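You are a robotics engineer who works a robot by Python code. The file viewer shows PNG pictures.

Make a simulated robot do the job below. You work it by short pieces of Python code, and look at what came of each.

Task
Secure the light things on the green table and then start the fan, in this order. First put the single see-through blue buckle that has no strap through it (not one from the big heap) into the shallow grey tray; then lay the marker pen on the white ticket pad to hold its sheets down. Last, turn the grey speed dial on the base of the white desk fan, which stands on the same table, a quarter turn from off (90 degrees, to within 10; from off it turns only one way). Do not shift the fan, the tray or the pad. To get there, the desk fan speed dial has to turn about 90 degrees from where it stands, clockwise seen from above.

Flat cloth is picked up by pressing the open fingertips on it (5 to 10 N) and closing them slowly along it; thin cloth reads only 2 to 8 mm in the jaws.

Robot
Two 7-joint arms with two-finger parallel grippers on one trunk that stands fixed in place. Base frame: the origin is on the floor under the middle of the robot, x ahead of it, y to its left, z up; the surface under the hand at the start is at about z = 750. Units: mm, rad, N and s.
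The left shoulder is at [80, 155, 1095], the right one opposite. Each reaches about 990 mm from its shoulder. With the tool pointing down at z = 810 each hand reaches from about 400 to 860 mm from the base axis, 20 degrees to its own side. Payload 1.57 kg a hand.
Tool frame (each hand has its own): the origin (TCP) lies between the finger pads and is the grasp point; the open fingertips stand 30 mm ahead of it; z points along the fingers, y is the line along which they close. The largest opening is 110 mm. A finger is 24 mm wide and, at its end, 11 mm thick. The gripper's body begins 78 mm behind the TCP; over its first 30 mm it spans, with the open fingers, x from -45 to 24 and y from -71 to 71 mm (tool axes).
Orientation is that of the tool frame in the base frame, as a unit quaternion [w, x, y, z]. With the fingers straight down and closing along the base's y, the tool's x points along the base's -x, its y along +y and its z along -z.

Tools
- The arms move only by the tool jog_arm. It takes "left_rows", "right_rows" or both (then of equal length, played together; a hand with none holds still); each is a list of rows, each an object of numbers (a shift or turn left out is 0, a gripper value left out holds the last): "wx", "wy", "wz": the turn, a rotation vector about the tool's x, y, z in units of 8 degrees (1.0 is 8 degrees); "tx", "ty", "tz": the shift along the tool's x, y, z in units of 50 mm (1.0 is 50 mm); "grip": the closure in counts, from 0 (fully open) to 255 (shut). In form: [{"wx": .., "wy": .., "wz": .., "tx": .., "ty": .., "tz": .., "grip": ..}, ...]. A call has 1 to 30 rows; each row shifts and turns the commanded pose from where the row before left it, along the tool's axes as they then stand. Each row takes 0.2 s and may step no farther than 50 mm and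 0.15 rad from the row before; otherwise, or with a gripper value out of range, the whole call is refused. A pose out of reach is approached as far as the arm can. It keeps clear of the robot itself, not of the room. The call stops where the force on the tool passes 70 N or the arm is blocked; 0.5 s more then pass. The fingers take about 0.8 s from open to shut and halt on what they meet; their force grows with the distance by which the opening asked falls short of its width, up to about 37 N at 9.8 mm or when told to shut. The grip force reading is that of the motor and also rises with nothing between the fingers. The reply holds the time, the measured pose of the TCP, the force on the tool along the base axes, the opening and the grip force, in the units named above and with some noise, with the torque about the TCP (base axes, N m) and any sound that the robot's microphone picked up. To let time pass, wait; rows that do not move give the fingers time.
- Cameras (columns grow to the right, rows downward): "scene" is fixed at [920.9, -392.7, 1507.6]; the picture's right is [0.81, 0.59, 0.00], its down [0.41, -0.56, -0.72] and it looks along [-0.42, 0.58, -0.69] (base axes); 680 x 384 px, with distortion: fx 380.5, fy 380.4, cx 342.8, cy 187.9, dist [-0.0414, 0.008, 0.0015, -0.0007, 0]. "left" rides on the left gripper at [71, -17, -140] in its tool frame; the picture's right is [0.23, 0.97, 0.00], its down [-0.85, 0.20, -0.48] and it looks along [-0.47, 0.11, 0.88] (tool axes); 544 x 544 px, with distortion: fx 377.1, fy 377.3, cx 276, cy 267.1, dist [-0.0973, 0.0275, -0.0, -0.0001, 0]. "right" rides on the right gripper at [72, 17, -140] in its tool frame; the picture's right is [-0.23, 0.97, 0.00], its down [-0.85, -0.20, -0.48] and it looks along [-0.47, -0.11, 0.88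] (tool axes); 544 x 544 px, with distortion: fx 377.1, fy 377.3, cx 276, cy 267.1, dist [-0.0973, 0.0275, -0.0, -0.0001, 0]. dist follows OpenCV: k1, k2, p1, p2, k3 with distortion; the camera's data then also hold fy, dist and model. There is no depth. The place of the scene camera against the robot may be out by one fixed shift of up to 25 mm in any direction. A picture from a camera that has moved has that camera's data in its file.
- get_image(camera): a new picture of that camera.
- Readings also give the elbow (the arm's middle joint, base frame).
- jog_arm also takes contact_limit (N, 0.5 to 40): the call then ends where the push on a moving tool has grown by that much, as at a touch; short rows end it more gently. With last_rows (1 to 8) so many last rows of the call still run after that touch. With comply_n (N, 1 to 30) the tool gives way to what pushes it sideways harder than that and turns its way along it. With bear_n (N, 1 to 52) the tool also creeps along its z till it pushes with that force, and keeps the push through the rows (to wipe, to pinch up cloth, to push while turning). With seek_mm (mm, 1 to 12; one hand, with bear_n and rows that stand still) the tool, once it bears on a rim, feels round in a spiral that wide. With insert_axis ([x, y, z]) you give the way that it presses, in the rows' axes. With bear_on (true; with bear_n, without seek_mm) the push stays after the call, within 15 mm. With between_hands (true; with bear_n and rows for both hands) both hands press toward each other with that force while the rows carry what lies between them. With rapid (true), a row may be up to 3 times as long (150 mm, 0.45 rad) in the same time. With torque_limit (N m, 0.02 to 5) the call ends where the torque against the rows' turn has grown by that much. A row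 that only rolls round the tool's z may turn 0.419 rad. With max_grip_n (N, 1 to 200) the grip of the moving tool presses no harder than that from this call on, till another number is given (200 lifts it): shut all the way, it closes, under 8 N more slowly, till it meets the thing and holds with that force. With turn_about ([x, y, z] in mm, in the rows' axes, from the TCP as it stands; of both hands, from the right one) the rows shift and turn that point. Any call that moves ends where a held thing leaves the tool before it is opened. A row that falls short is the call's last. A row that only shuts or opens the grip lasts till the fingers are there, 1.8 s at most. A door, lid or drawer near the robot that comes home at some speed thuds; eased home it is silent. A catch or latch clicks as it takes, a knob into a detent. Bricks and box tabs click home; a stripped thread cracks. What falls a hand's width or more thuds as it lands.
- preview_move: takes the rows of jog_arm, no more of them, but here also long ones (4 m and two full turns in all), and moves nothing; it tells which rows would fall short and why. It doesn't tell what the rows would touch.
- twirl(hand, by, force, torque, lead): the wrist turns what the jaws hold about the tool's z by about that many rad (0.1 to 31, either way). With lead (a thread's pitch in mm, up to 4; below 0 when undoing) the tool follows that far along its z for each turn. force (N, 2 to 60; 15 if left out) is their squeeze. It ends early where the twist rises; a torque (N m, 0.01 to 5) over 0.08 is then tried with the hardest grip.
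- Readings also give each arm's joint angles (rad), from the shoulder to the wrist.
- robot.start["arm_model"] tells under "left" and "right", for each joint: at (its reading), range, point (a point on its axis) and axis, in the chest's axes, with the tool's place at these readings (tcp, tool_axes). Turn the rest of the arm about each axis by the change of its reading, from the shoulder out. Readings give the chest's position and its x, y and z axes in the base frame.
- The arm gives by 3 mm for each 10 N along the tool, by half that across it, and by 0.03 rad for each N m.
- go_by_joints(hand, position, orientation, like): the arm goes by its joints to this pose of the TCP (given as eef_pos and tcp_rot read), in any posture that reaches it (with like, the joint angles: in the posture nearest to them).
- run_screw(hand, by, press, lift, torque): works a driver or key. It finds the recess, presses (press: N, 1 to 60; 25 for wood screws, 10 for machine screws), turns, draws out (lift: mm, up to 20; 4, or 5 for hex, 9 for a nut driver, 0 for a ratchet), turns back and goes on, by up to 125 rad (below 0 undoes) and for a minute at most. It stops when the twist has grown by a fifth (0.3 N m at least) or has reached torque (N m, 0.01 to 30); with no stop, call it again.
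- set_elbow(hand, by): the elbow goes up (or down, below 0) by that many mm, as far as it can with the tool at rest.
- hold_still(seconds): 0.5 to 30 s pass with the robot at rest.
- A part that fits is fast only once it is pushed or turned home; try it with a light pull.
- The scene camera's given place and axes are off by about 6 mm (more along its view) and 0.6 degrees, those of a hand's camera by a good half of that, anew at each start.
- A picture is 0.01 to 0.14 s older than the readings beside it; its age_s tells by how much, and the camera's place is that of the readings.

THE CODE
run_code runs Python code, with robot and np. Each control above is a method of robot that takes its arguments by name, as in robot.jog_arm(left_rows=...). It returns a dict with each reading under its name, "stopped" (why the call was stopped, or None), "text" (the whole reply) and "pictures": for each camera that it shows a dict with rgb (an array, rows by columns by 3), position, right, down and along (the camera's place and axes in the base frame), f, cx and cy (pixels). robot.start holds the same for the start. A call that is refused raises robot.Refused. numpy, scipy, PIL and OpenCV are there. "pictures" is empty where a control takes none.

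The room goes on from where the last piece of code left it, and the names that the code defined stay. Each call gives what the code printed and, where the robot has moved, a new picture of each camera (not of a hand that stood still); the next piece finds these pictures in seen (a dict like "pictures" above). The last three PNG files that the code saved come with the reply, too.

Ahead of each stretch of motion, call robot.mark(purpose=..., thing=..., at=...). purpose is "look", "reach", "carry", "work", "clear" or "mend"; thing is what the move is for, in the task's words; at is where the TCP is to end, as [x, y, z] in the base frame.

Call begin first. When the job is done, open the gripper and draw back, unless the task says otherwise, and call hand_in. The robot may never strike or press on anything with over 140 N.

Request:
begin()

```text
The code runs in /workdir/runs/start0.
time: 0.0
left_eef_pos: [387.7, 335.0, 1074.2]
left_tcp_rot: [-0.001, 0.0, 1.0, 0.0]
left_contact_force: [0.7, 1.7, 0.1]
left_torque: [-0.05, 0.01, -0.01]
left_gripper_width: 110.0
left_grip_force: 0.1
left_joint angles: [0.318, -0.052, -0.113, 2.161, -0.183, 0.972, -0.333]
left_elbow: [96.6, 229.3, 1484.1]
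right_eef_pos: [507.2, -79.6, 1153.1]
right_tcp_rot: [-0.001, 0.001, 1.0, 0.0]
right_contact_force: [-0.7, 1.0, 0.1]
right_torque: [0.0, 0.01, -0.02]
right_gripper_width: 110.0
right_grip_force: 0.0
right_joint angles: [-0.286, 0.168, -0.009, 1.785, -0.162, 1.236, 0.335]
right_elbow: [178.3, -184.4, 1475.9]
chest position: [83.0, 0.4, 1093.7]
chest axes: [[1.0, 0.0, -0.0024], [0.0, 1.0, -0.0005], [0.0024, 0.0005, 1.0]]
at 0 s; pictures: scene, right, left
```

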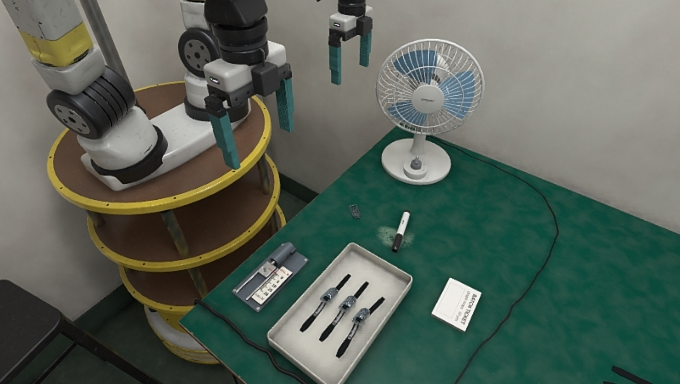

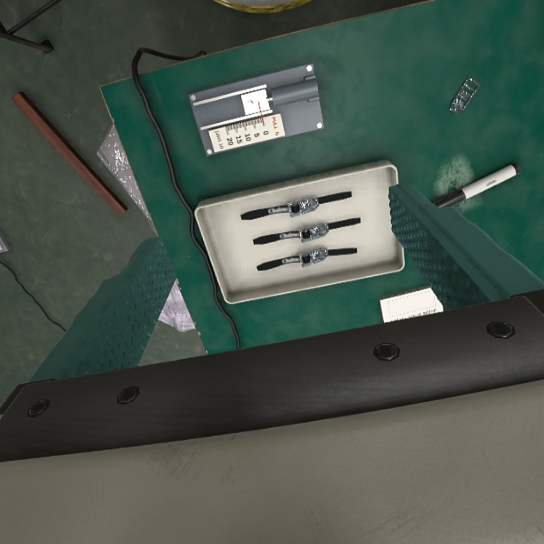

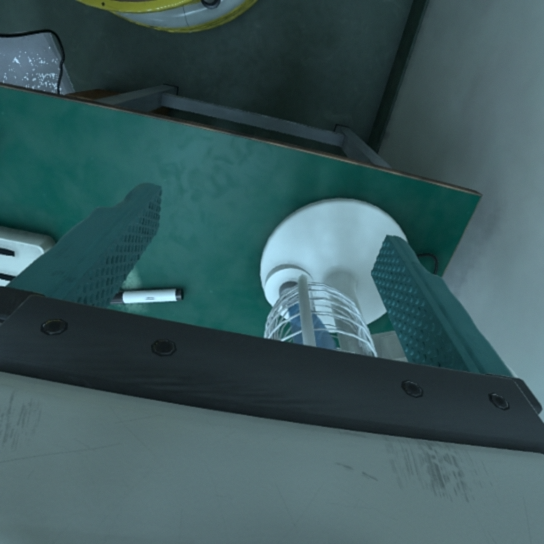

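```python
import cv2, json
from PIL import Image
print(robot.start.keys())
P=robot.start['pictures']
for k,p in P.items():
    print(k,{a:b for a,b in p.items() if a!='rgb'})
print(robot.start['arm_model'])
def crop(p,box,s,name):
    im=Image.fromarray(p['rgb']).crop(box)
    im=im.resize((im.width*s,im.height*s),Image.BICUBIC); im.save(name)
crop(P['scene'],(320,20,520,270),5,'a.png')
crop(P['right'],(350,40,544,340),4,'b.png')
crop(P['left'],(230,170,470,380),5,'c.png')
```

```text
dict_keys(['stopped', 'text', 'time', 'left_eef_pos', 'left_tcp_rot', 'left_contact_force', 'left_torque', 'left_gripper_width', 'left_grip_force', 'left_joint angles', 'left_elbow', 'right_eef_pos', 'right_tcp_rot', 'right_contact_force', 'right_torque', 'right_gripper_width', 'right_grip_force', 'right_joint angles', 'right_elbow', 'chest position', 'chest axes', 'pictures', 'arm_model'])
scene {'position': array([ 920.9, -392.7, 1507.6]), 'right': array([0.8099, 0.5866, 0.    ]), 'down': array([ 0.407 , -0.5619, -0.7202]), 'along': array([-0.4224,  0.5833, -0.6938]), 'f': 380.5, 'cx': 342.8, 'cy': 187.9, 'fy': 380.4, 'dist': array([-0.0414,  0.008 ,  0.0015, -0.0007,  0.    ]), 'model': 'radial', 'age_s': 0.02}
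right {'position': array([ 435.9,  -63.3, 1290.8]), 'right': array([2.281e-01, 9.736e-01, 9.000e-04]), 'down': array([ 0.8549, -0.2007,  0.4782]), 'along': array([ 0.4658, -0.1083, -0.8783]), 'f': 377.1, 'cx': 276.0, 'cy': 267.1, 'fy': 377.3, 'dist': array([-0.0973,  0.0275, -0.    , -0.0001,  0.    ]), 'model': 'radial', 'age_s': 0.038}
left {'position': array([ 316.3,  319. , 1212.1]), 'right': array([-0.2258,  0.9741,  0.0012]), 'down': array([0.8558, 0.1978, 0.4781]), 'along': array([ 0.4655,  0.109 , -0.8783]), 'f': 377.1, 'cx': 276.0, 'cy': 267.1, 'fy': 377.3, 'dist': array([-0.0973,  0.0275, -0.    , -0.0001,  0.    ]), 'model': 'radial', 'age_s': 0.019}
{'left': {'at': [0.318, -0.05253, -0.11432, 2.16072, -0.18256, 0.97197, -0.33388], 'range': [[-2.25147, 2.25147], [-1.46608, 2.05949], [-2.56563, 2.56563], [0.03491, 2.56563], [-2.86234, 2.86234], [-2.00713, 2.00713], [-3.00197, 3.00197]], 'point': [[-2.3, 130.7, -147.7], [-2.6, 154.5, 0.4], [-8.7, 171.3, 116.7], [11.9, 226.6, 387.5], [116.7, 270.4, 356.5], [301.8, 334.5, 224.0], [302.1, 334.5, 154.0]], 'axis': [[-0.0024, 0.1589, 0.9873], [-0.3124, 0.9378, -0.1516], [0.0521, -0.1425, -0.9884], [-0.4184, 0.8956, -0.1511], [-0.7825, -0.271, 0.5605], [-0.3278, 0.9448, -0.0008], [-0.0037, -0.0005, 1.0]], 'slides': [False, False, False, False, False, False, False], 'tcp': [302.7, 334.6, -19.0], 'tool_axes': [[-1.0, -0.0001, -0.0037], [-0.0001, 1.0, 0.0005], [0.0037, 0.0005, -1.0]]}, 'right': {'at': [-0.28711, 0.16738, -0.00908, 1.78617, -0.16179, 1.23482, 0.33493], 'range': [[-2.25147, 2.25147], [-1.46608, 2.05949], [-2.56563, 2.56563], [0.03491, 2.56563], [-2.86234, 2.86234], [-2.00713, 2.00713], [-3.00197, 3.00197]], 'point': [[-2.3, -131.5, -147.8], [-2.6, -155.5, 0.2], [15.9, -168.6, 115.7], [95.7, -187.7, 380.5],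 [208.8, -154.9, 380.2], [420.0, -81.5, 303.1], [420.3, -81.4, 233.1]], 'axis': [[0.0024, 0.1598, -0.9871], [-0.2835, 0.9468, 0.1526], [0.1575, -0.111, 0.9813], [-0.2749, 0.9495, 0.1515], [0.8929, 0.3105, -0.326], [-0.3287, 0.9444, -0.0008], [0.0039, 0.0005, -1.0]], 'slides': [False, False, False, False, False, False, False], 'tcp': [420.9, -81.3, 60.1], 'tool_axes': [[-1.0, 0.0, -0.0039], [0.0, 1.0, 0.0005], [0.0039, 0.0005, -1.0]]}}
at 0 s; pictures: a.png, b.png, c.png
```

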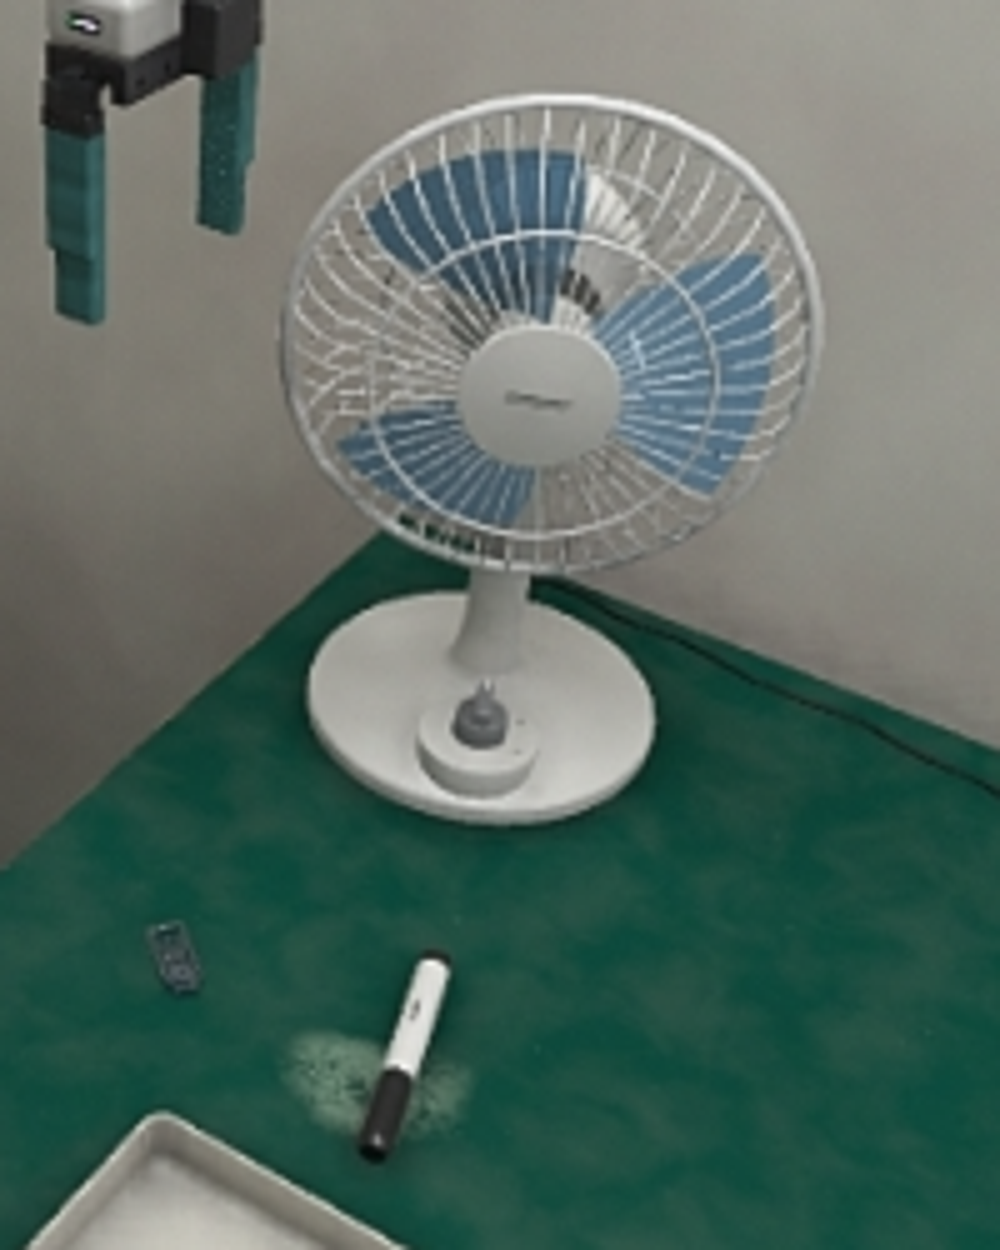

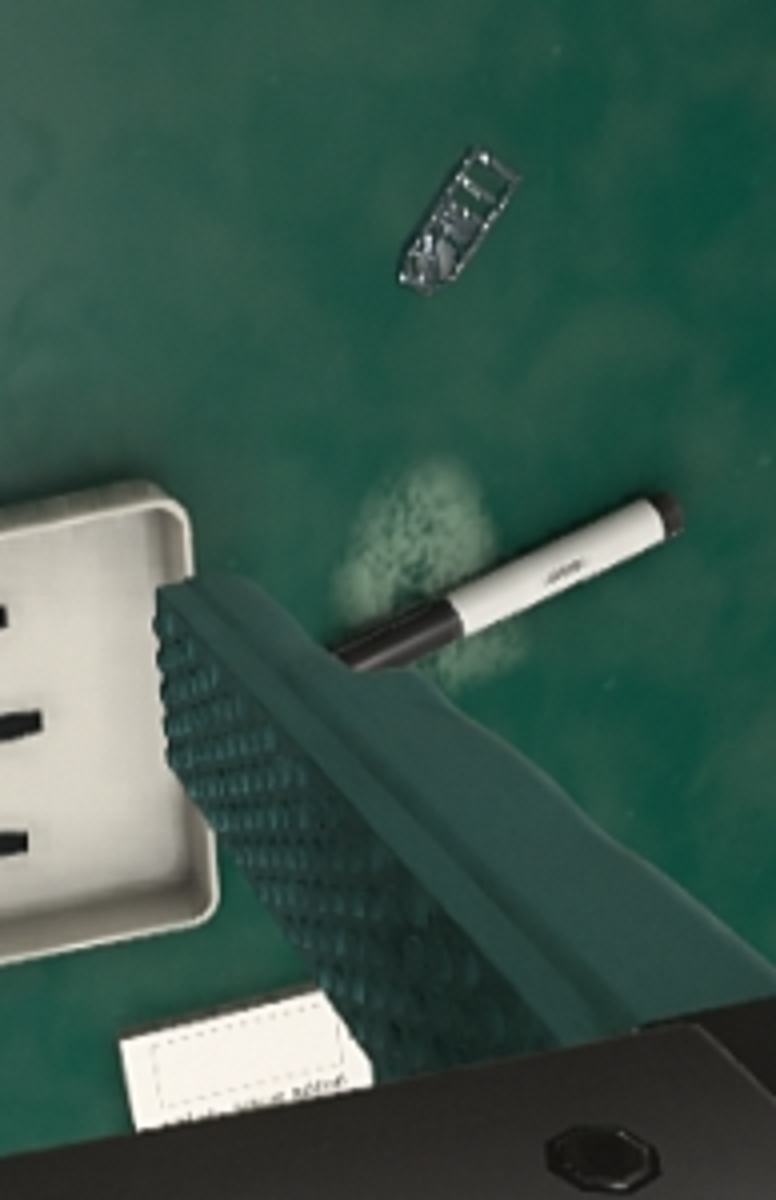

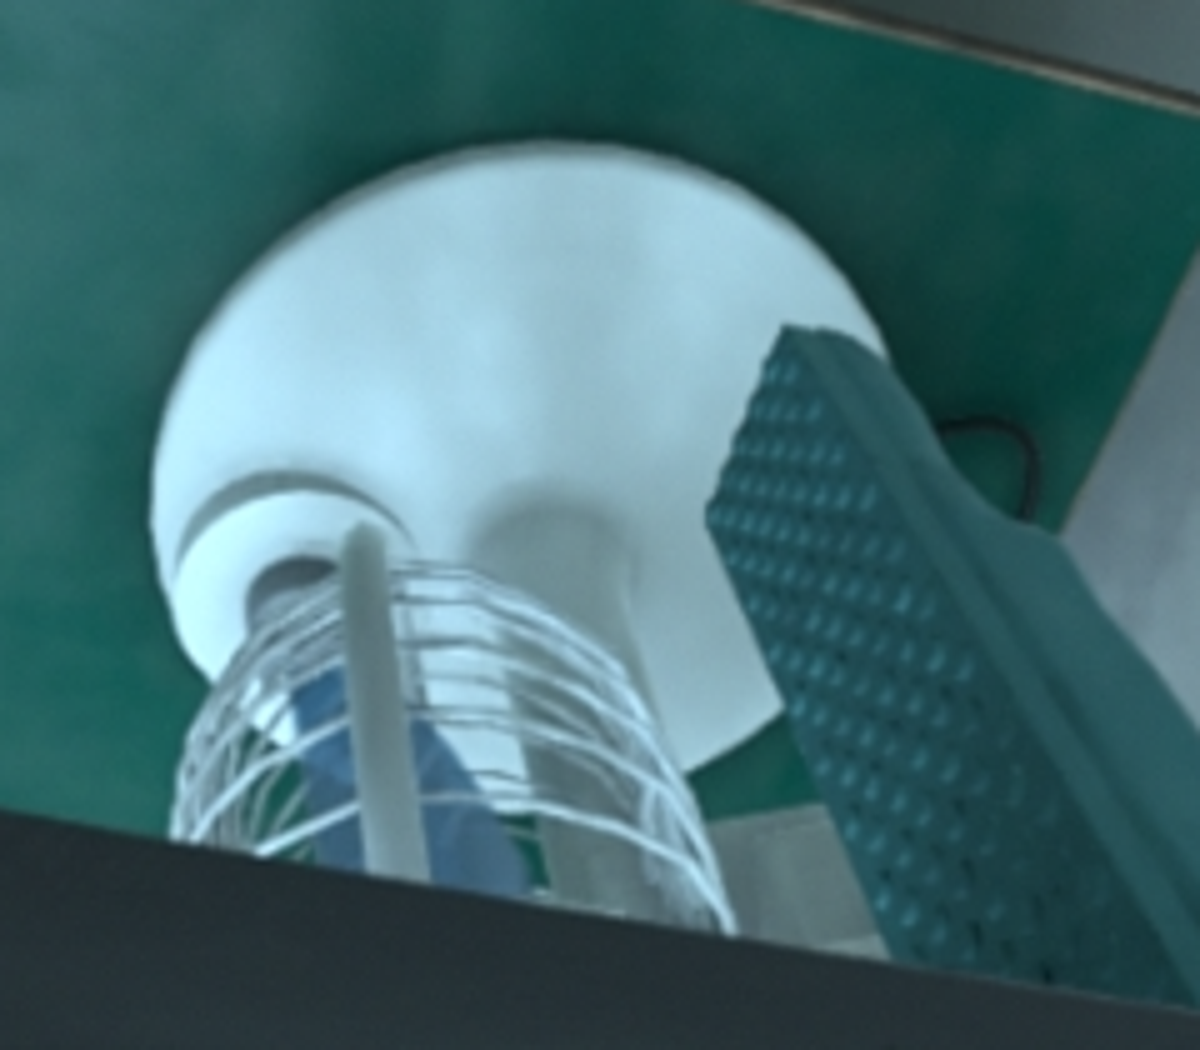

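```python
from scipy.spatial.transform import Rotation as Rot
from scipy.optimize import least_squares
np.set_printoptions(precision=2,suppress=True,linewidth=160)
def Kof(p): return np.array([[p['f'],0,p['cx']],[0,p['fy'],p['cy']],[0,0,1.]])
def Rof(p): return np.array([p['right'],p['down'],p['along']],float)
def ray(p,uv):
    n=cv2.undistortPoints(np.array([[uv]],float),Kof(p),np.array(p['dist'],float))[0,0]
    d=Rof(p).T@np.array([n[0],n[1],1.]); return np.array(p['position'],float),d/np.linalg.norm(d)
def onz(p,uv,z):
    o,d=ray(p,uv); return o+d*(z-o[2])/d[2]
def proj(p,X):
    X=np.atleast_2d(np.array(X,float)); c=(X-p['position'])@Rof(p).T
    return cv2.projectPoints(c,np.zeros(3),np.zeros(3),Kof(p),np.array(p['dist'],float))[0][:,0]
def tri(*obs):
    A=np.zeros((3,3));b=np.zeros(3);rs=[ray(p,uv) for p,uv in obs]
    for o,d in rs:
        M=np.eye(3)-np.outer(d,d);A+=M;b+=M@o
    X=np.linalg.solve(A,b)
    return X,[round(float(np.linalg.norm(np.cross(X-o,d))),1) for o,d in rs]
def cp(box,s,x,y): return (box[0]+(x+.5)/s-.5, box[1]+(y+.5)/s-.5)
S0,R0,L0=P['scene'],P['right'],P['left']
sa=lambda x,y:cp((320,20),5,x,y); rb=lambda x,y:cp((350,40),4,x,y); lc=lambda x,y:cp((230,170),5,x,y)
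print('buckle',tri((S0,sa(174,958)),(R0,rb(458,222))))
print('pen end',tri((S0,sa(436,957)),(R0,rb(672,513))), tri((L0,(182,294)),(R0,rb(672,513))))
print('pen cap edge',tri((S0,sa(398,1073)),(R0,rb(455,618))),tri((L0,(123,297)),(R0,rb(455,618))))
for z in (750,758):
    print(z,onz(R0,rb(458,222),z),onz(S0,sa(174,958),z),onz(R0,rb(672,513),z),onz(L0,(182,294),z),onz(S0,sa(436,957),z),onz(S0,sa(373,1155),z))
print('table corner',tri((S0,(179,321)),(R0,(101,86))))
print('table corner2',tri((S0,sa(385,530)),(L0,(481,194))))
def avg(cam,n=12):
    ps=[robot.get_image(camera=cam) for i in range(n)]
    ps=[q['pictures'][cam] if 'pictures' in q else q for q in ps]
    p=dict(ps[-1]); p['rgb']=np.mean([q['rgb'].astype(float) for q in ps],0).round().astype(np.uint8); return p
S1=avg('scene');L1=avg('left');R1=avg('right')
crop(S1,(375,125,460,195),12,'a.png')
crop(S1,(220,190,500,384),4,'b.png')
crop(L1,(0,160,544,380),2,'c.png')
```

```text
buckle (array([528.9 , 192.89, 734.22]), [7.4, 7.4])
pen end (array([648.67, 271.35, 741.02]), [7.4, 7.4]) (array([637.14, 253.95, 753.12]), [3.1, 3.1])
pen cap edge (array([672.43, 186.13, 743.57]), [8.2, 8.2]) (array([658.83, 169.91, 757.97]), [2.9, 2.9])
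750 [522.96 178.43 750.  ] [538.18 189.19 750.  ] [641.44 257.8  750.  ] [635.7  252.67 750.  ] [652.56 272.88 750.  ] [691.9  138.65 750.  ]
758 [521.67 174.85 758.  ] [542.22 183.05 758.  ] [638.4  253.05 758.  ] [630.17 253.82 758.  ] [655.4  265.85 758.  ] [694.32 133.04 758.  ]
table corner (array([ 405.21, -292.45,  741.87]), [7.1, 7.1])
table corner2 (array([405.87, 638.51, 718.33]), [7.1, 7.1])
at 0 s; pictures: a.png, b.png, c.png
```

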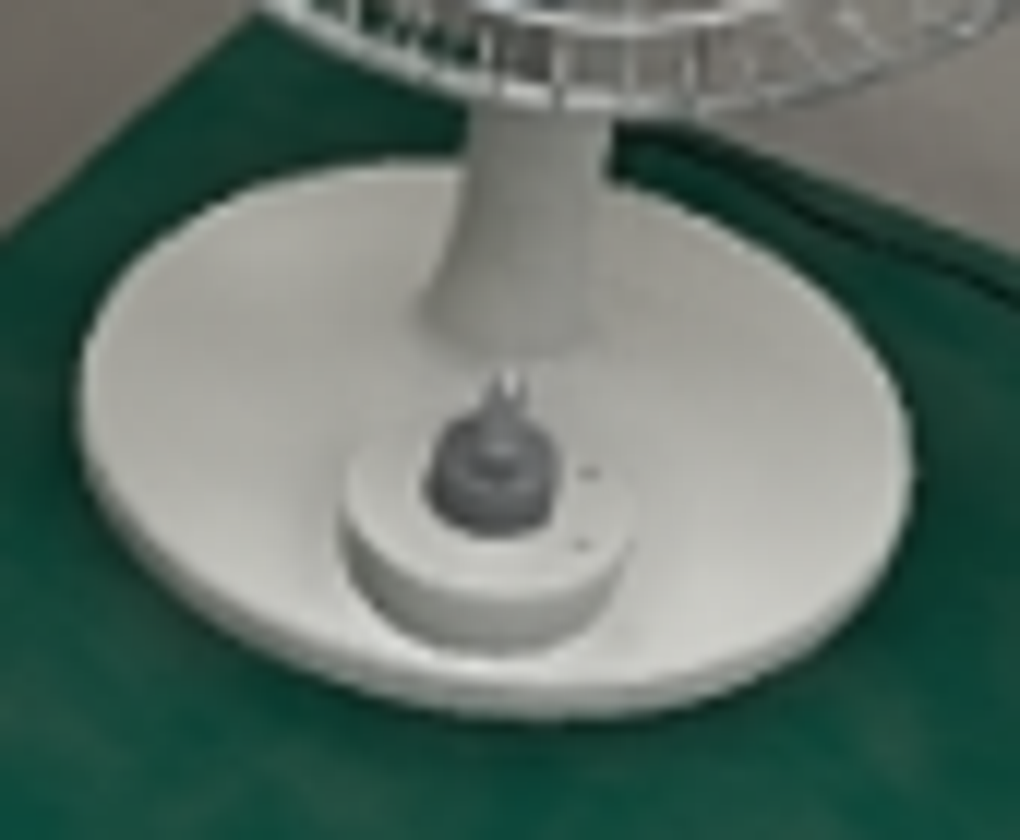

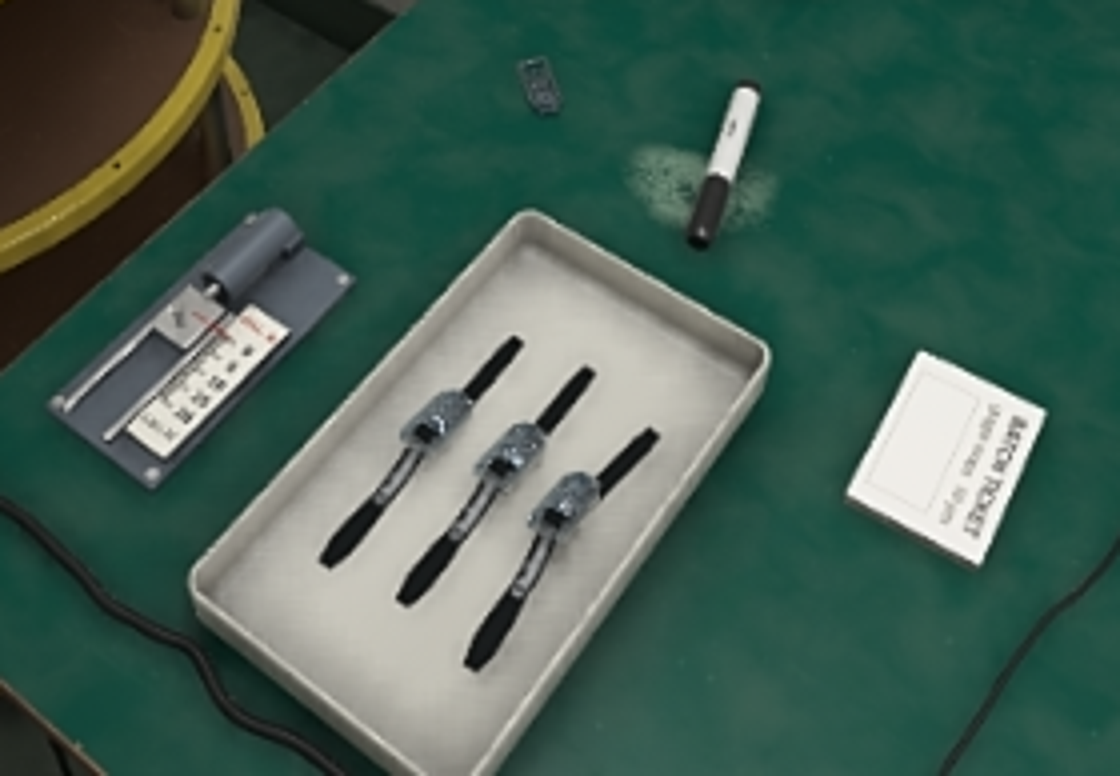

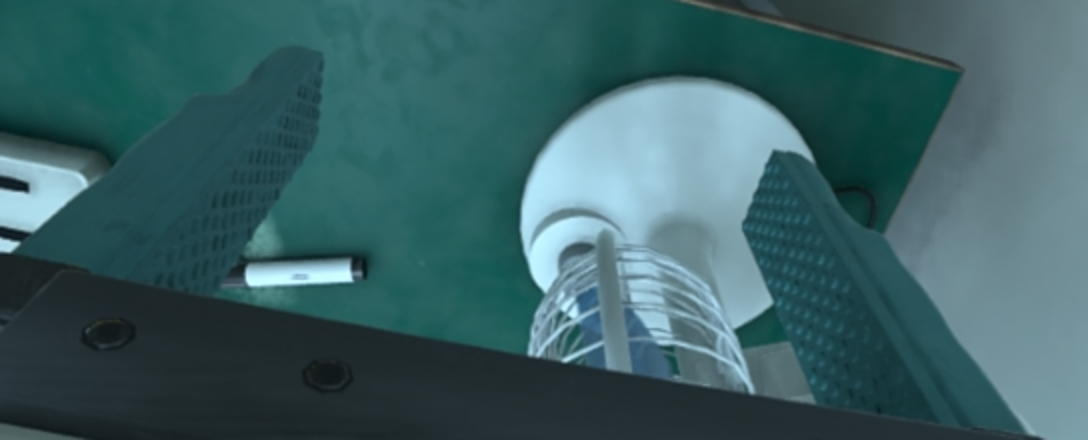

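```python
crop(S1,(195,10,385,180),6,'a.png')
crop(R1,(170,40,450,330),4,'b.png')
crop(S1,(365,30,495,150),9,'c.png')
```

```text
at 0 s; pictures: a.png, b.png, c.png
```

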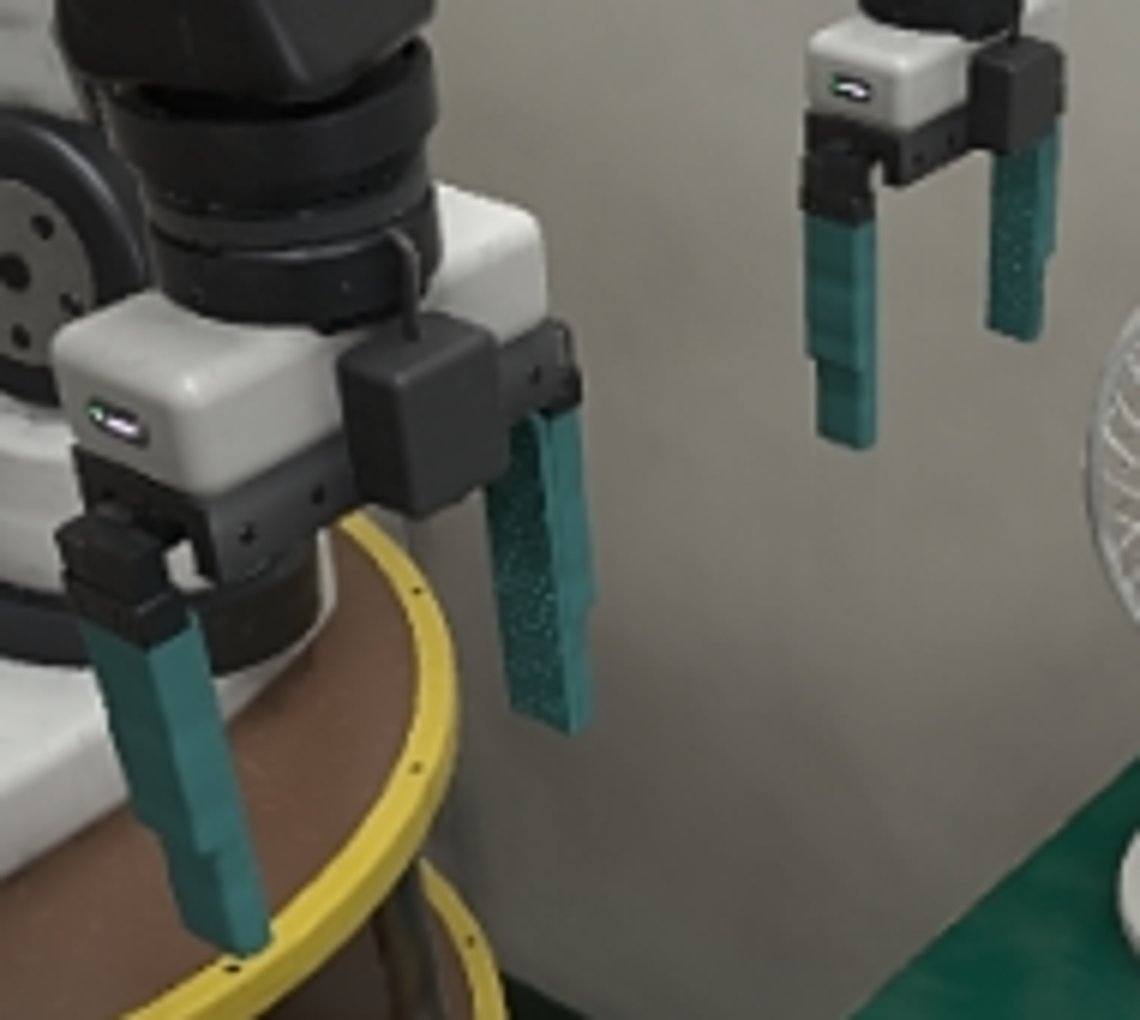

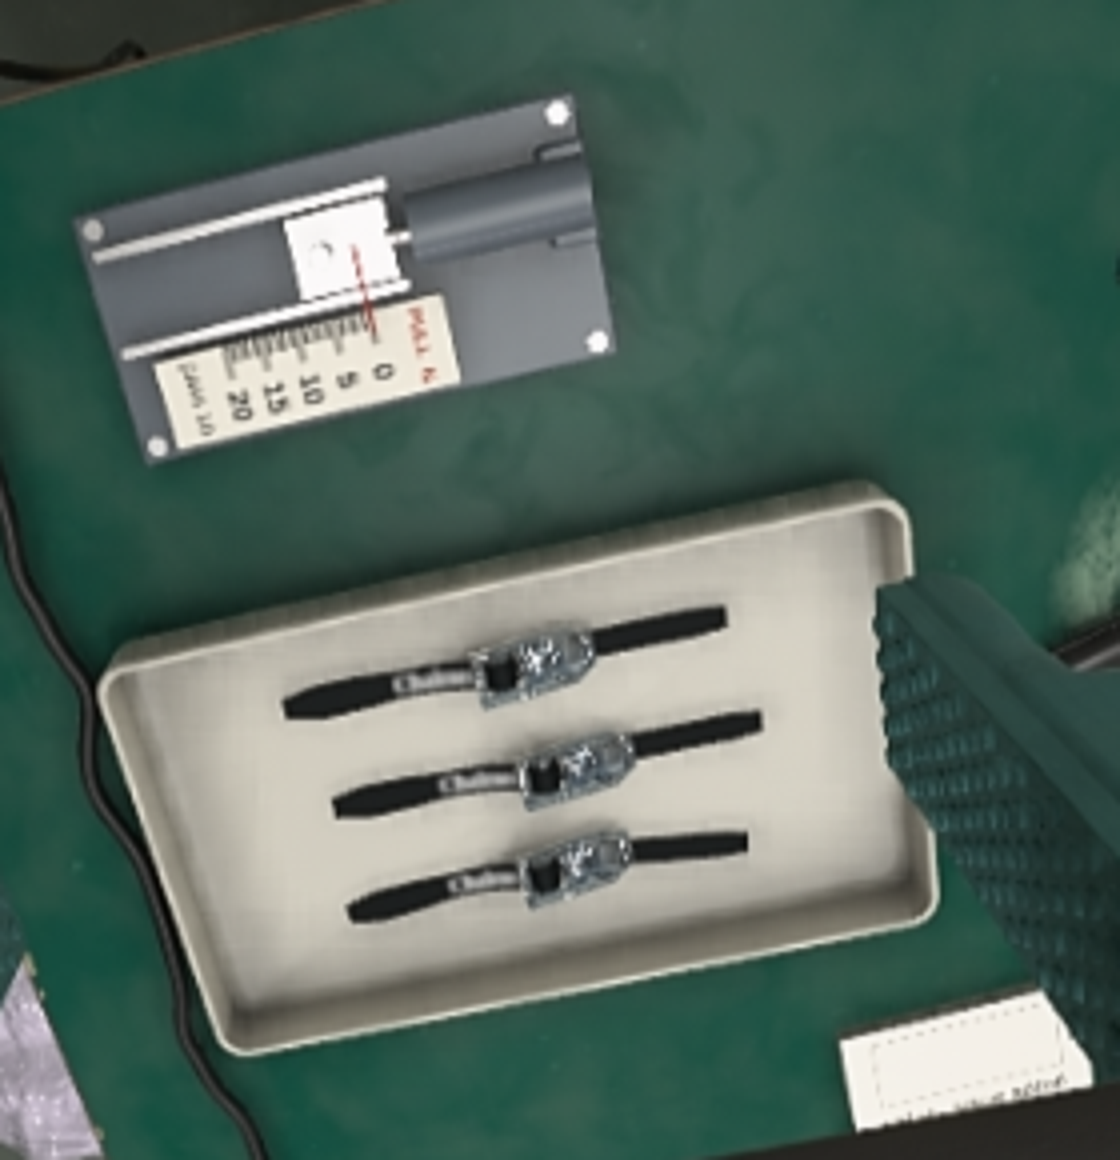

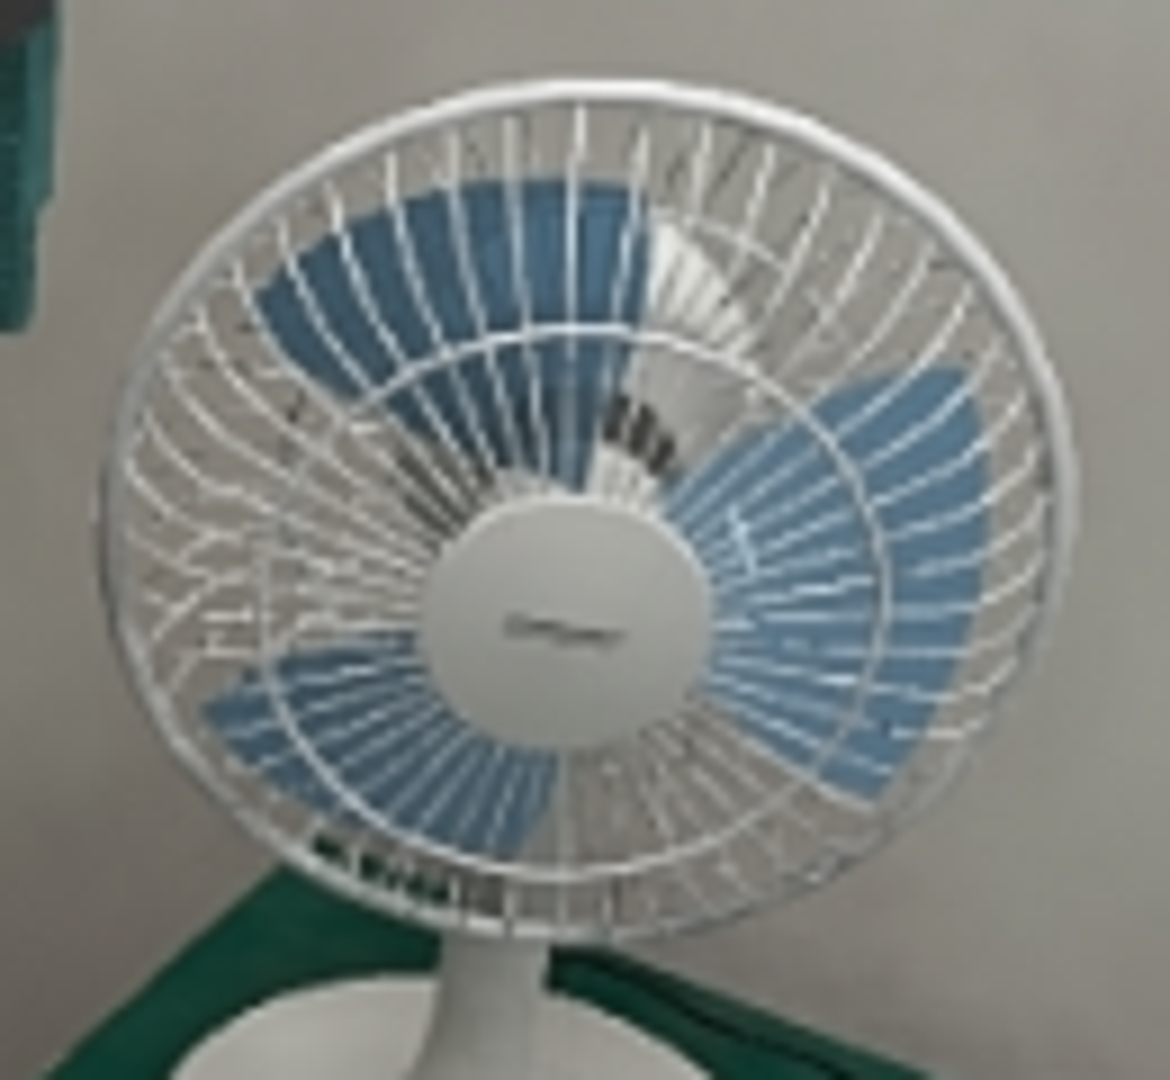

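```python
sf=lambda x,y:cp((195,10),6,x,y); r4=lambda x,y:cp((170,40),4,x,y); s4=lambda x,y:cp((220,190),4,x,y)
l2=lambda x,y:cp((0,160),2,x,y); s12=lambda x,y:cp((375,125),12,x,y); s9=lambda x,y:cp((365,30),9,x,y)
def adj(p,e):
    q=dict(p); R=Rof(p); q['position']=np.array(p['position'])+R.T@e[:3]
    R2=Rot.from_rotvec(e[3:]).as_matrix()@R; q['right'],q['down'],q['along']=R2; return q
rp=np.array(robot.start['right_eef_pos']);lp=np.array(robot.start['left_eef_pos'])
known=[(rp+[12,55,-30],sf(571,737)),(rp+[-12,55,-30],sf(511,708)),(rp+[12,-66,-30],sf(246,958)),(rp+[-12,-66,-30],sf(183,928)),
(lp+[12,55,-30],sf(1029,342)),(lp+[-12,55,-30],sf(987,326)),(lp+[12,-66,-30],sf(862,451)),(lp+[-12,-66,-30],sf(817,434))]
pts=[ # s,r,l,z
(s4(57,402),r4(93,231),None,None),(s4(152,474),r4(157,447),None,None),(s4(343,280),r4(597,342),None,None),
(s4(518,338),r4(725,616),None,753),(s4(590,369),r4(761,720),None,753),(s4(654,431),r4(747,841),None,753),
(s4(325,565),r4(285,710),None,753),(s4(403,602),r4(334,806),None,753),(s4(471,667),r4(349,912),None,753),
(s4(845,494),r4(839,1041),None,None),(s4(921,351),r4(1041,990),None,None),
(sa(174,958),rb(458,222),None,754),(sa(436,957),rb(672,513),l2(362,268),759),(sa(398,1073),rb(455,618),l2(245,275),760),
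((179,321),(101,86),None,750)]
def res(x):
    S,R,L=adj(S1,x[:6]),adj(R1,x[6:12]),adj(L1,x[12:18]); X=x[18:].reshape(-1,3); r=[]
    for K,uv in known: r+=list((proj(S,K)[0]-uv)/0.6)
    for Xi,(s,rr,l,z) in zip(X,pts):
        for c,uv in((S,s),(R,rr),(L,l)):
            if uv is not None: r+=list((proj(c,Xi)[0]-uv)/0.6)
        if z: r.append((Xi[2]-z)/6)
    r+=list(x[:3]/15)+list(x[3:6]/0.008)+list(x[6:9]/2.5)+list(x[9:12]/0.005)+list(x[12:15]/2.5)+list(x[15:18]/0.005)
    return np.array(r)
x0=np.r_[np.zeros(18),np.concatenate([onz(R1,p[1],755) for p in pts])]
o=least_squares(res,x0,x_scale='jac'); x=o.x; print(o.cost,x[:3],x[3:6]*57.3,x[6:9],x[9:12]*57.3,x[12:15],x[15:18]*57.3); print(x[18:].reshape(-1,3))
eS,eR,eL=x[:6],x[6:12],x[12:18]
S,R,L=adj(S1,eS),adj(R1,eR),adj(L1,eL)
print('scene pos',S['position'])
print('pad',[onz(S,s4(*u),760) for u in[(845,494),(921,351),(1048,411),(979,564)]])
print('tray',[tri((S,s4(*a)),(R,r4(*b))) for a,b in[((527,210),(903,505)),((769,352),(930,915)),((190,585),(103,685))]])
print('pen',onz(S,sa(436,953),759),onz(S,sa(373,1153),759))
# fan base
def circfit(obs,c0,r0,n=None):
    def rs(v):
        out=[]
        for p,uv in obs:
            X=onz(p,uv,v[2]); out.append(np.linalg.norm(X[:2]-v[:2])-v[3])
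        return out
    o=least_squares(rs,np.r_[c0,r0]); return o.x,np.abs(o.fun).max()
ob=[(S,s12(*u)) for u in[(80,390),(130,265),(260,180),(400,158),(700,222),(850,340),(912,460),(860,580),(720,665),(550,688),(350,650),(200,565),(110,470)]]+[(L,lc(*u)) for u in[(155,500),(200,355),(330,215),(550,150),(750,200),(870,330),(740,742)]]
print('base',circfit(ob,[520,480,765],100))
ob=[(S,s12(*u)) for u in[(345,490),(380,555),(490,595),(590,570),(635,505),(390,425)]]+[(L,lc(*u)) for u in[(172,600),(200,535),(290,490),(380,520),(190,660),(280,742)]]
print('boss',circfit(ob,[540,430,790],40))
```

```text
32.89500855592549 [-13.39   6.1   13.61] [-0.43  0.65 -0.13] [-2.19 -2.23 -3.09] [-0.01 -0.18  0.39] [0.52 0.78 0.28] [ 0.09 -0.08  0.01]
[[ 442.52 -179.26  759.72]
 [ 515.45 -179.26  759.29]
 [ 515.15  -23.47  757.22]
 [ 621.26    6.01  755.  ]
 [ 665.5    14.07  753.88]
 [ 715.43    2.22  754.01]
 [ 621.21 -161.99  755.41]
 [ 664.66 -153.74  754.43]
 [ 711.68 -159.61  754.59]
 [ 817.16   28.73  756.7 ]
 [ 810.26  118.43  762.61]
 [ 516.84  176.86  752.29]
 [ 632.03  253.53  758.03]
 [ 655.67  170.87  760.58]
 [ 398.73 -296.78  751.38]]
scene pos [ 906.8  -396.05 1493.76]
pad [array([816.99,  24.92, 760.  ]), array([811.79, 128.42, 760.  ]), array([884.66, 133.6 , 760.  ]), array([889.62,  29.8 , 760.  ])]
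tray [(array([584.87,  66.54, 783.35]), [1.0, 1.0]), (array([747.91,  64.69, 782.33]), [1.1, 1.1]), (array([ 586.8 , -217.62,  785.35]), [0.4, 0.4])]
pen [630.6  253.81 759.  ] [670.8  121.36 759.  ]
base (array([546.15, 458.32, 760.66, 104.01]), np.float64(4.447861685962749))
boss (array([576.12, 398.94, 786.65,  35.79]), np.float64(7.266047842292281))
at 0 s; pictures: none, as the robot has not moved
```

```python
ring_s=[s9(*u) for u in[(620,88),(450,112),(300,187),(180,318),(112,520),(160,718),(300,862),(450,922),(560,935),(800,890),(960,770),(1066,500),(1020,315),(900,178),(760,108)]]
ring_l=[lc(*u) for u in[(362,540),(372,630),(385,750),(398,870)]]
def ringpts(v,n=720):
    c=v[:3];yaw,pit,r=v[3:6]
    nn=np.array([np.cos(yaw)*np.cos(pit),np.sin(yaw)*np.cos(pit),np.sin(pit)]);a=np.array([-np.sin(yaw),np.cos(yaw),0]);b=np.cross(nn,a)
    t=np.linspace(0,2*np.pi,n)[:,None]; return c+r*(np.cos(t)*a+np.sin(t)*b),nn,a,b
def segd(uv,Q):
    A=Q[:-1];B=Q[1:];t=np.clip(((uv-A)*(B-A)).sum(1)/(((B-A)**2).sum(1)+1e-12),0,1);return np.linalg.norm(A+t[:,None]*(B-A)-uv,axis=1).min()
def rs(v):
    X,nn,a,b=ringpts(v);Q=proj(S,X);Ql=proj(L,X)
    r=[segd(np.array(u),Q) for u in ring_s]+[segd(np.array(u),Ql) for u in ring_l]
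    r.append(Ql[:,1].min()-ring_l[0][1])
    r.append(((v[:2]-[546,458])@a[:2])/3)
    return r
o=least_squares(rs,[565,420,1020,-1.1,0.1,130],x_scale=[10,10,10,.1,.1,10]);print(o.x,np.degrees(o.x[3:5]),np.array(o.fun));ring=o.x
X,nn,a,b=ringpts(ring)
oo,d=ray(S,s9(565,625))
t=np.linalg.lstsq(np.c_[nn,-d],oo-ring[:3],rcond=None);print('hub ahead',t[0],t[1])
for z in(785,790,795,800,805,810): print(z,onz(S,s12(490,497),z),onz(S,s12(492,455),z),onz(S,s12(424,485),z),onz(S,s12(560,490),z),onz(L,lc(300,560),z))
```

```text
[ 565.95  422.48 1012.7    -1.18    0.05  130.37] [-67.32   2.64] [0.44 0.94 1.17 1.35 0.31 0.03 0.44 1.13 1.41 0.69 0.24 0.8  1.11 0.84 0.33 0.66 0.61 0.2  1.33 0.65 1.57]
hub ahead [ 44.73 968.69] [4.44]
785 [574.51 398.26 785.  ] [567.35 412.54 785.  ] [559.46 392.93 785.  ] [586.93 410.44 785.  ] [561.3  396.03 785.  ]
790 [576.85 392.66 790.  ] [569.74 406.84 790.  ] [561.91 387.37 790.  ] [589.18 404.75 790.  ] [558.44 395.14 790.  ]
795 [579.19 387.06 795.  ] [572.14 401.14 795.  ] [564.36 381.8  795.  ] [591.44 399.06 795.  ] [555.58 394.25 795.  ]
800 [581.54 381.45 800.  ] [574.53 395.43 800.  ] [566.81 376.23 800.  ] [593.7  393.37 800.  ] [552.72 393.35 800.  ]
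805 [583.88 375.85 805.  ] [576.93 389.73 805.  ] [569.27 370.67 805.  ] [595.95 387.68 805.  ] [549.86 392.46 805.  ]
810 [586.23 370.25 810.  ] [579.32 384.02 810.  ] [571.72 365.1  810.  ] [598.21 381.99 810.  ] [547.   391.56 810.  ]
at 0 s; pictures: none, as the robot has not moved
```

```python
from scipy.spatial.transform import Slerp
from scipy.interpolate import CubicSpline
last=robot.start
def q2R(q): return Rot.from_quat([q[1],q[2],q[3],q[0]])
def pose(h='left',r=None):
    r=r or last; return np.array(r[h+'_eef_pos'],float),q2R(r[h+'_tcp_rot'])
DOWN=Rot.from_matrix(np.diag([-1.,1,-1]))
def ori(yaw,lean=0): return Rot.from_euler('z',yaw,degrees=True)*Rot.from_euler('y',-lean,degrees=True)*DOWN
def torows(p,Rr,poses,grips=None):
    rows=[]
    for i,(p2,R2) in enumerate(poses):
        t=Rr.inv().apply(np.array(p2,float)-p)/50; w=np.degrees((Rr.inv()*R2).as_rotvec())/8
        d=dict(zip(('tx','ty','tz','wx','wy','wz'),map(float,np.r_[t,w])))
        if grips is not None and grips[i] is not None: d['grip']=float(grips[i])
        rows.append(d);p,Rr=np.array(p2,float),R2
    return rows
def path(p0,R0_,wps,step=35,astep=0.12,blend=0.12,nmin=3):
    Ps=np.array([p0]+[w[0] for w in wps],float);Rs=Rot.concatenate([R0_]+[w[1] for w in wps])
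    c=[max(np.linalg.norm(Ps[i+1]-Ps[i])/step,(Rs[i].inv()*Rs[i+1]).magnitude()/astep,1e-3) for i in range(len(wps))]
    s=np.r_[0,np.cumsum(c)];n=max(nmin,int(np.ceil(s[-1]+2)))
    v=np.minimum(np.minimum(np.arange(1,n+1),np.arange(n,0,-1))/3,1);u=np.clip(np.cumsum(v)/v.sum()*s[-1],0,s[-1])
    sl=Slerp(s,Rs);out=[]
    for ui in u:
        h=min(0.7,ui,s[-1]-ui);uu=np.clip(ui+np.linspace(-h,h,7),0,s[-1])
        out.append((np.array([np.interp(uu,s,Ps[:,k]).mean() for k in range(3)]),sl(uu).mean()))
    return out
def g(w): return float(np.clip(round(255*(1-w/110)),0,255))
def show(r,h='left'):
    p,Rr=pose(h,r);print('stopped',r['stopped'],'| pos',p,'z',Rr.as_matrix()[:,2],'y',Rr.as_matrix()[:,1],'F',r[h+'_contact_force'],'T',r[h+'_torque'],'w',r[h+'_gripper_width'],'gf',r[h+'_grip_force'],'q',r[h+'_joint angles'],'elbow',r[h+'_elbow'])
    for l in r['text'].splitlines():
        if not l.startswith(('left_','right_','chest','time')): print('  ',l)
def move(wps,h='left',width=None,step=35,astep=0.12,gfrom=0,**kw):
    global last
    p,Rr=pose(h);ps=path(p,Rr,wps,step,astep)
    gr=None if width is None else [g(width) if i>=gfrom else None for i in range(len(ps))]
    last=robot.jog_arm(**{h+'_rows':torows(p,Rr,ps,gr)},**kw);show(last,h);return last
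b1,b2=onz(R,rb(497,160),754),onz(R,rb(416,287),754);print(b1,b2,np.linalg.norm(b2-b1),np.degrees(np.arctan2(*(b2-b1)[1::-1])))
D=np.array([574,398,800.])
def dialpose(yaw,p,back=22): 
    Rr=ori(yaw,-(90-p));return D-Rr.apply([0,0,back]),Rr
seq=[([517,177,860],ori(-45)),([517,177,783],ori(-45)),([517,177,850],ori(-45)),([690,25,850],ori(-90)),([690,25,787],ori(-90)),([690,25,850],ori(-90)),([651,188,850],ori(-73,22)),([651,188,785],ori(-73,22)),([651,188,850],ori(-73,22)),([845,86,830],ori(-50,22)),([845,86,795],ori(-50,22)),([830,100,860],ori(-50,22)),dialpose(-45,18,110),dialpose(-45,18),dialpose(-75,18),dialpose(-105,18),dialpose(-135,18),dialpose(-135,18,100)]
r=robot.preview_move(left_rows=torows(*pose(),seq));print(r['text'] if isinstance(r,dict) else r)
```

```text
[499.58 189.93 754.  ] [535.21 161.42 754.  ] 45.63740605350575 -38.665171042678935
left hand would fall short: row 13 (row 13: the arm is stretched; short by 68.0 mm and 0.384 rad; another posture of the arm reaches the last pose)
at 0 s; pictures: scene
```

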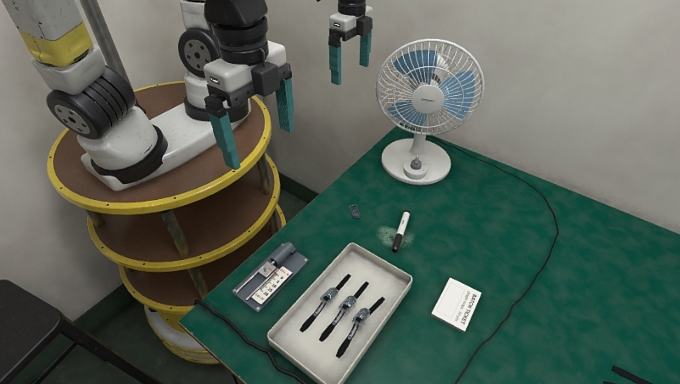

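```python
AM=robot.start['arm_model'];CP=np.array(robot.start['chest position']);CA=np.array(robot.start['chest axes']).T
def fk(q,h='left'):
    m=AM[h];Rm=np.eye(3);t=np.zeros(3);P_=[]
    for i in range(7):
        pt=np.array(m['point'][i]);P_.append(Rm@pt+t)
        Ri=Rot.from_rotvec(np.array(m['axis'][i])*(q[i]-m['at'][i])).as_matrix()
        t=Rm@(pt-Ri@pt)+t;Rm=Rm@Ri
    return CP+CA@(Rm@np.array(m['tcp'])+t),Rot.from_matrix(CA@Rm@np.array(m['tool_axes']).T),np.array(P_)@CA.T+CP
def ik(p,Rr,q0,h='left',w=1.0):
    rg=np.array(AM[h]['range']);q0=np.clip(q0,rg[:,0]+1e-3,rg[:,1]-1e-3)
    def f(q):
        a,b,_=fk(q,h);return np.r_[a-p,200*(Rr.inv()*b).as_rotvec(),w*(q-q0)]
    o=least_squares(f,q0,bounds=(rg[:,0],rg[:,1]));return o.x,np.linalg.norm(o.fun[:6])
def sim(seq,h='left'):
    q=np.array(last[h+'_joint angles']);p,Rr=pose(h)
    for w in seq:
        for pp,RR in path(p,Rr,[w],60,0.25,nmin=1): q,e=ik(pp,RR,q,h)
        p,Rr=np.array(w[0],float),w[1];J=fk(q,h)[2];print(p,q,round(e,1),'elb',J[3].round(),'wr',J[5].round())
for y0,pp in((-50,20),(-55,20),(-65,15)):
    s2=seq[:12]+[dialpose(y0-8,pp+5,100),dialpose(y0,pp),dialpose(y0-30,pp),dialpose(y0-60,pp),dialpose(y0-90,pp),dialpose(y0-90,pp,100)]
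    r=robot.preview_move(left_rows=torows(*pose(),s2));print(y0,pp,r['text'])
    if y0==-55: sim(s2)
```

```text
-50 20 every row is in reach
-55 20 every row is in reach
[517. 177. 860.] [ 0.08  0.58  0.04  2.1  -0.4   0.49 -0.47] 0.0 elb [ 327.  222. 1394.] wr [ 517.  177. 1103.]
[517. 177. 783.] [ 0.05  0.76 -0.03  2.08 -0.45  0.32 -0.43] 0.0 elb [ 379.  211. 1346.] wr [ 517.  177. 1026.]
[517. 177. 850.] [ 0.08  0.6   0.03  2.1  -0.4   0.46 -0.47] 0.0 elb [ 334.  221. 1388.] wr [ 517.  177. 1093.]
[690.  25. 850.] [-0.04  0.99  0.28  1.37 -0.51  0.91 -1.03] 0.0 elb [ 427.  160. 1281.] wr [ 690.   25. 1093.]
[690.  25. 787.] [-0.04  1.09  0.25  1.35 -0.54  0.82 -1.02] 0.0 elb [ 445.  154. 1244.] wr [ 690.   25. 1030.]
[690.  25. 850.] [-0.04  0.99  0.28  1.37 -0.51  0.91 -1.03] 0.0 elb [ 427.  160. 1281.] wr [ 690.   25. 1093.]
[651. 188. 850.] [ 0.57  0.87  0.52  1.66 -0.27  0.64 -1.3 ] 0.0 elb [ 361.  346. 1294.] wr [ 624.  275. 1075.]
[651. 188. 785.] [ 0.56  0.99  0.47  1.64 -0.3   0.55 -1.32] 0.0 elb [ 383.  351. 1252.] wr [ 624.  275. 1010.]
[651. 188. 850.] [ 0.57  0.87  0.51  1.66 -0.27  0.64 -1.3 ] 0.0 elb [ 361.  346. 1294.] wr [ 624.  275. 1075.]
[845.  86. 830.] [ 0.13  1.25  0.33  0.84 -0.22  0.84 -0.83] 0.0 elb [ 462.  208. 1176.] wr [ 786.  156. 1055.]
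[845.  86. 795.] [ 0.14  1.31  0.33  0.82 -0.22  0.8  -0.85] 0.0 elb [ 467.  206. 1153.] wr [ 786.  156. 1020.]
[830. 100. 860.] [ 0.17  1.15  0.34  0.97 -0.21  0.82 -0.83] 0.0 elb [ 450.  224. 1212.] wr [ 771.  170. 1085.]
[615.15 317.25 842.26] [-0.17  1.26 -0.28  1.21 -0.81  1.49 -0.63] 0.0 elb [ 461.  114. 1186.] wr [715. 121. 945.]
[585.86 381.07 807.52] [-0.06  1.37 -0.33  1.11 -0.79  1.53 -0.62] 0.0 elb [ 472.  151. 1137.] wr [717. 194. 891.]
[575.8  377.41 807.52] [-0.25  1.23 -0.41  1.67 -1.2   1.08 -0.37] 0.0 elb [ 453.   92. 1205.] wr [596. 150. 891.]
[565.26 379.26 807.52] [-0.34  1.19 -0.51  2.09 -1.99  0.95  0.2 ] 0.0 elb [ 442.   68. 1223.] wr [469. 172. 891.]
[557.07 386.14 807.52] [-0.19  1.23 -0.61  2.32 -2.8   1.35  0.54] 0.0 elb [ 458.  122. 1202.] wr [370. 255. 891.]
[497.02 344.1  834.2 ] [-0.26  1.2  -0.56  2.54 -2.72  1.51  0.59] 0.0 elb [ 451.   95. 1215.] wr [310. 213. 917.]
-65 15 every row is in reach
at 0 s; pictures: scene
```

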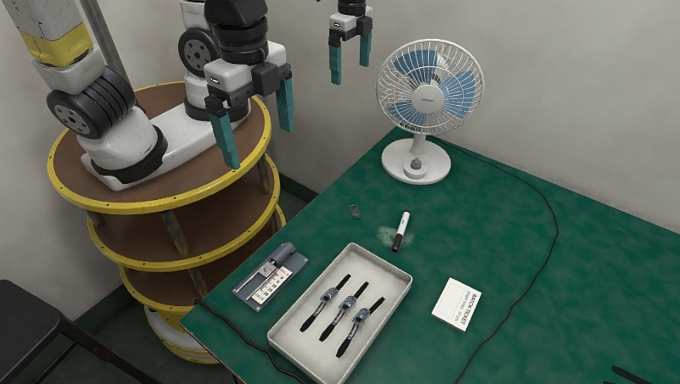

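```python
robot.mark(purpose='reach',thing='see-through blue buckle without a strap',at=[517,176,783])
move([([412,245,1030],ori(-8)),([517,176,835],ori(-39))],width=50)
```

```text
stopped None | pos [516.5 174.  836.9] z [ 0.  0. -1.] y [0.63 0.78 0.  ] F [-1.0, 0.2, -0.6] T [0.08, 0.0, 0.01] w 49.6 gf 0.0 q [0.079, 0.632, 0.037, 2.11, -0.459, 0.426, -0.309] elbow [342.6, 224.2, 1379.7]
   left joints allow a turn about the tool's z of: [3.316, -4.712]
at 4 s; pictures: scene, left
```

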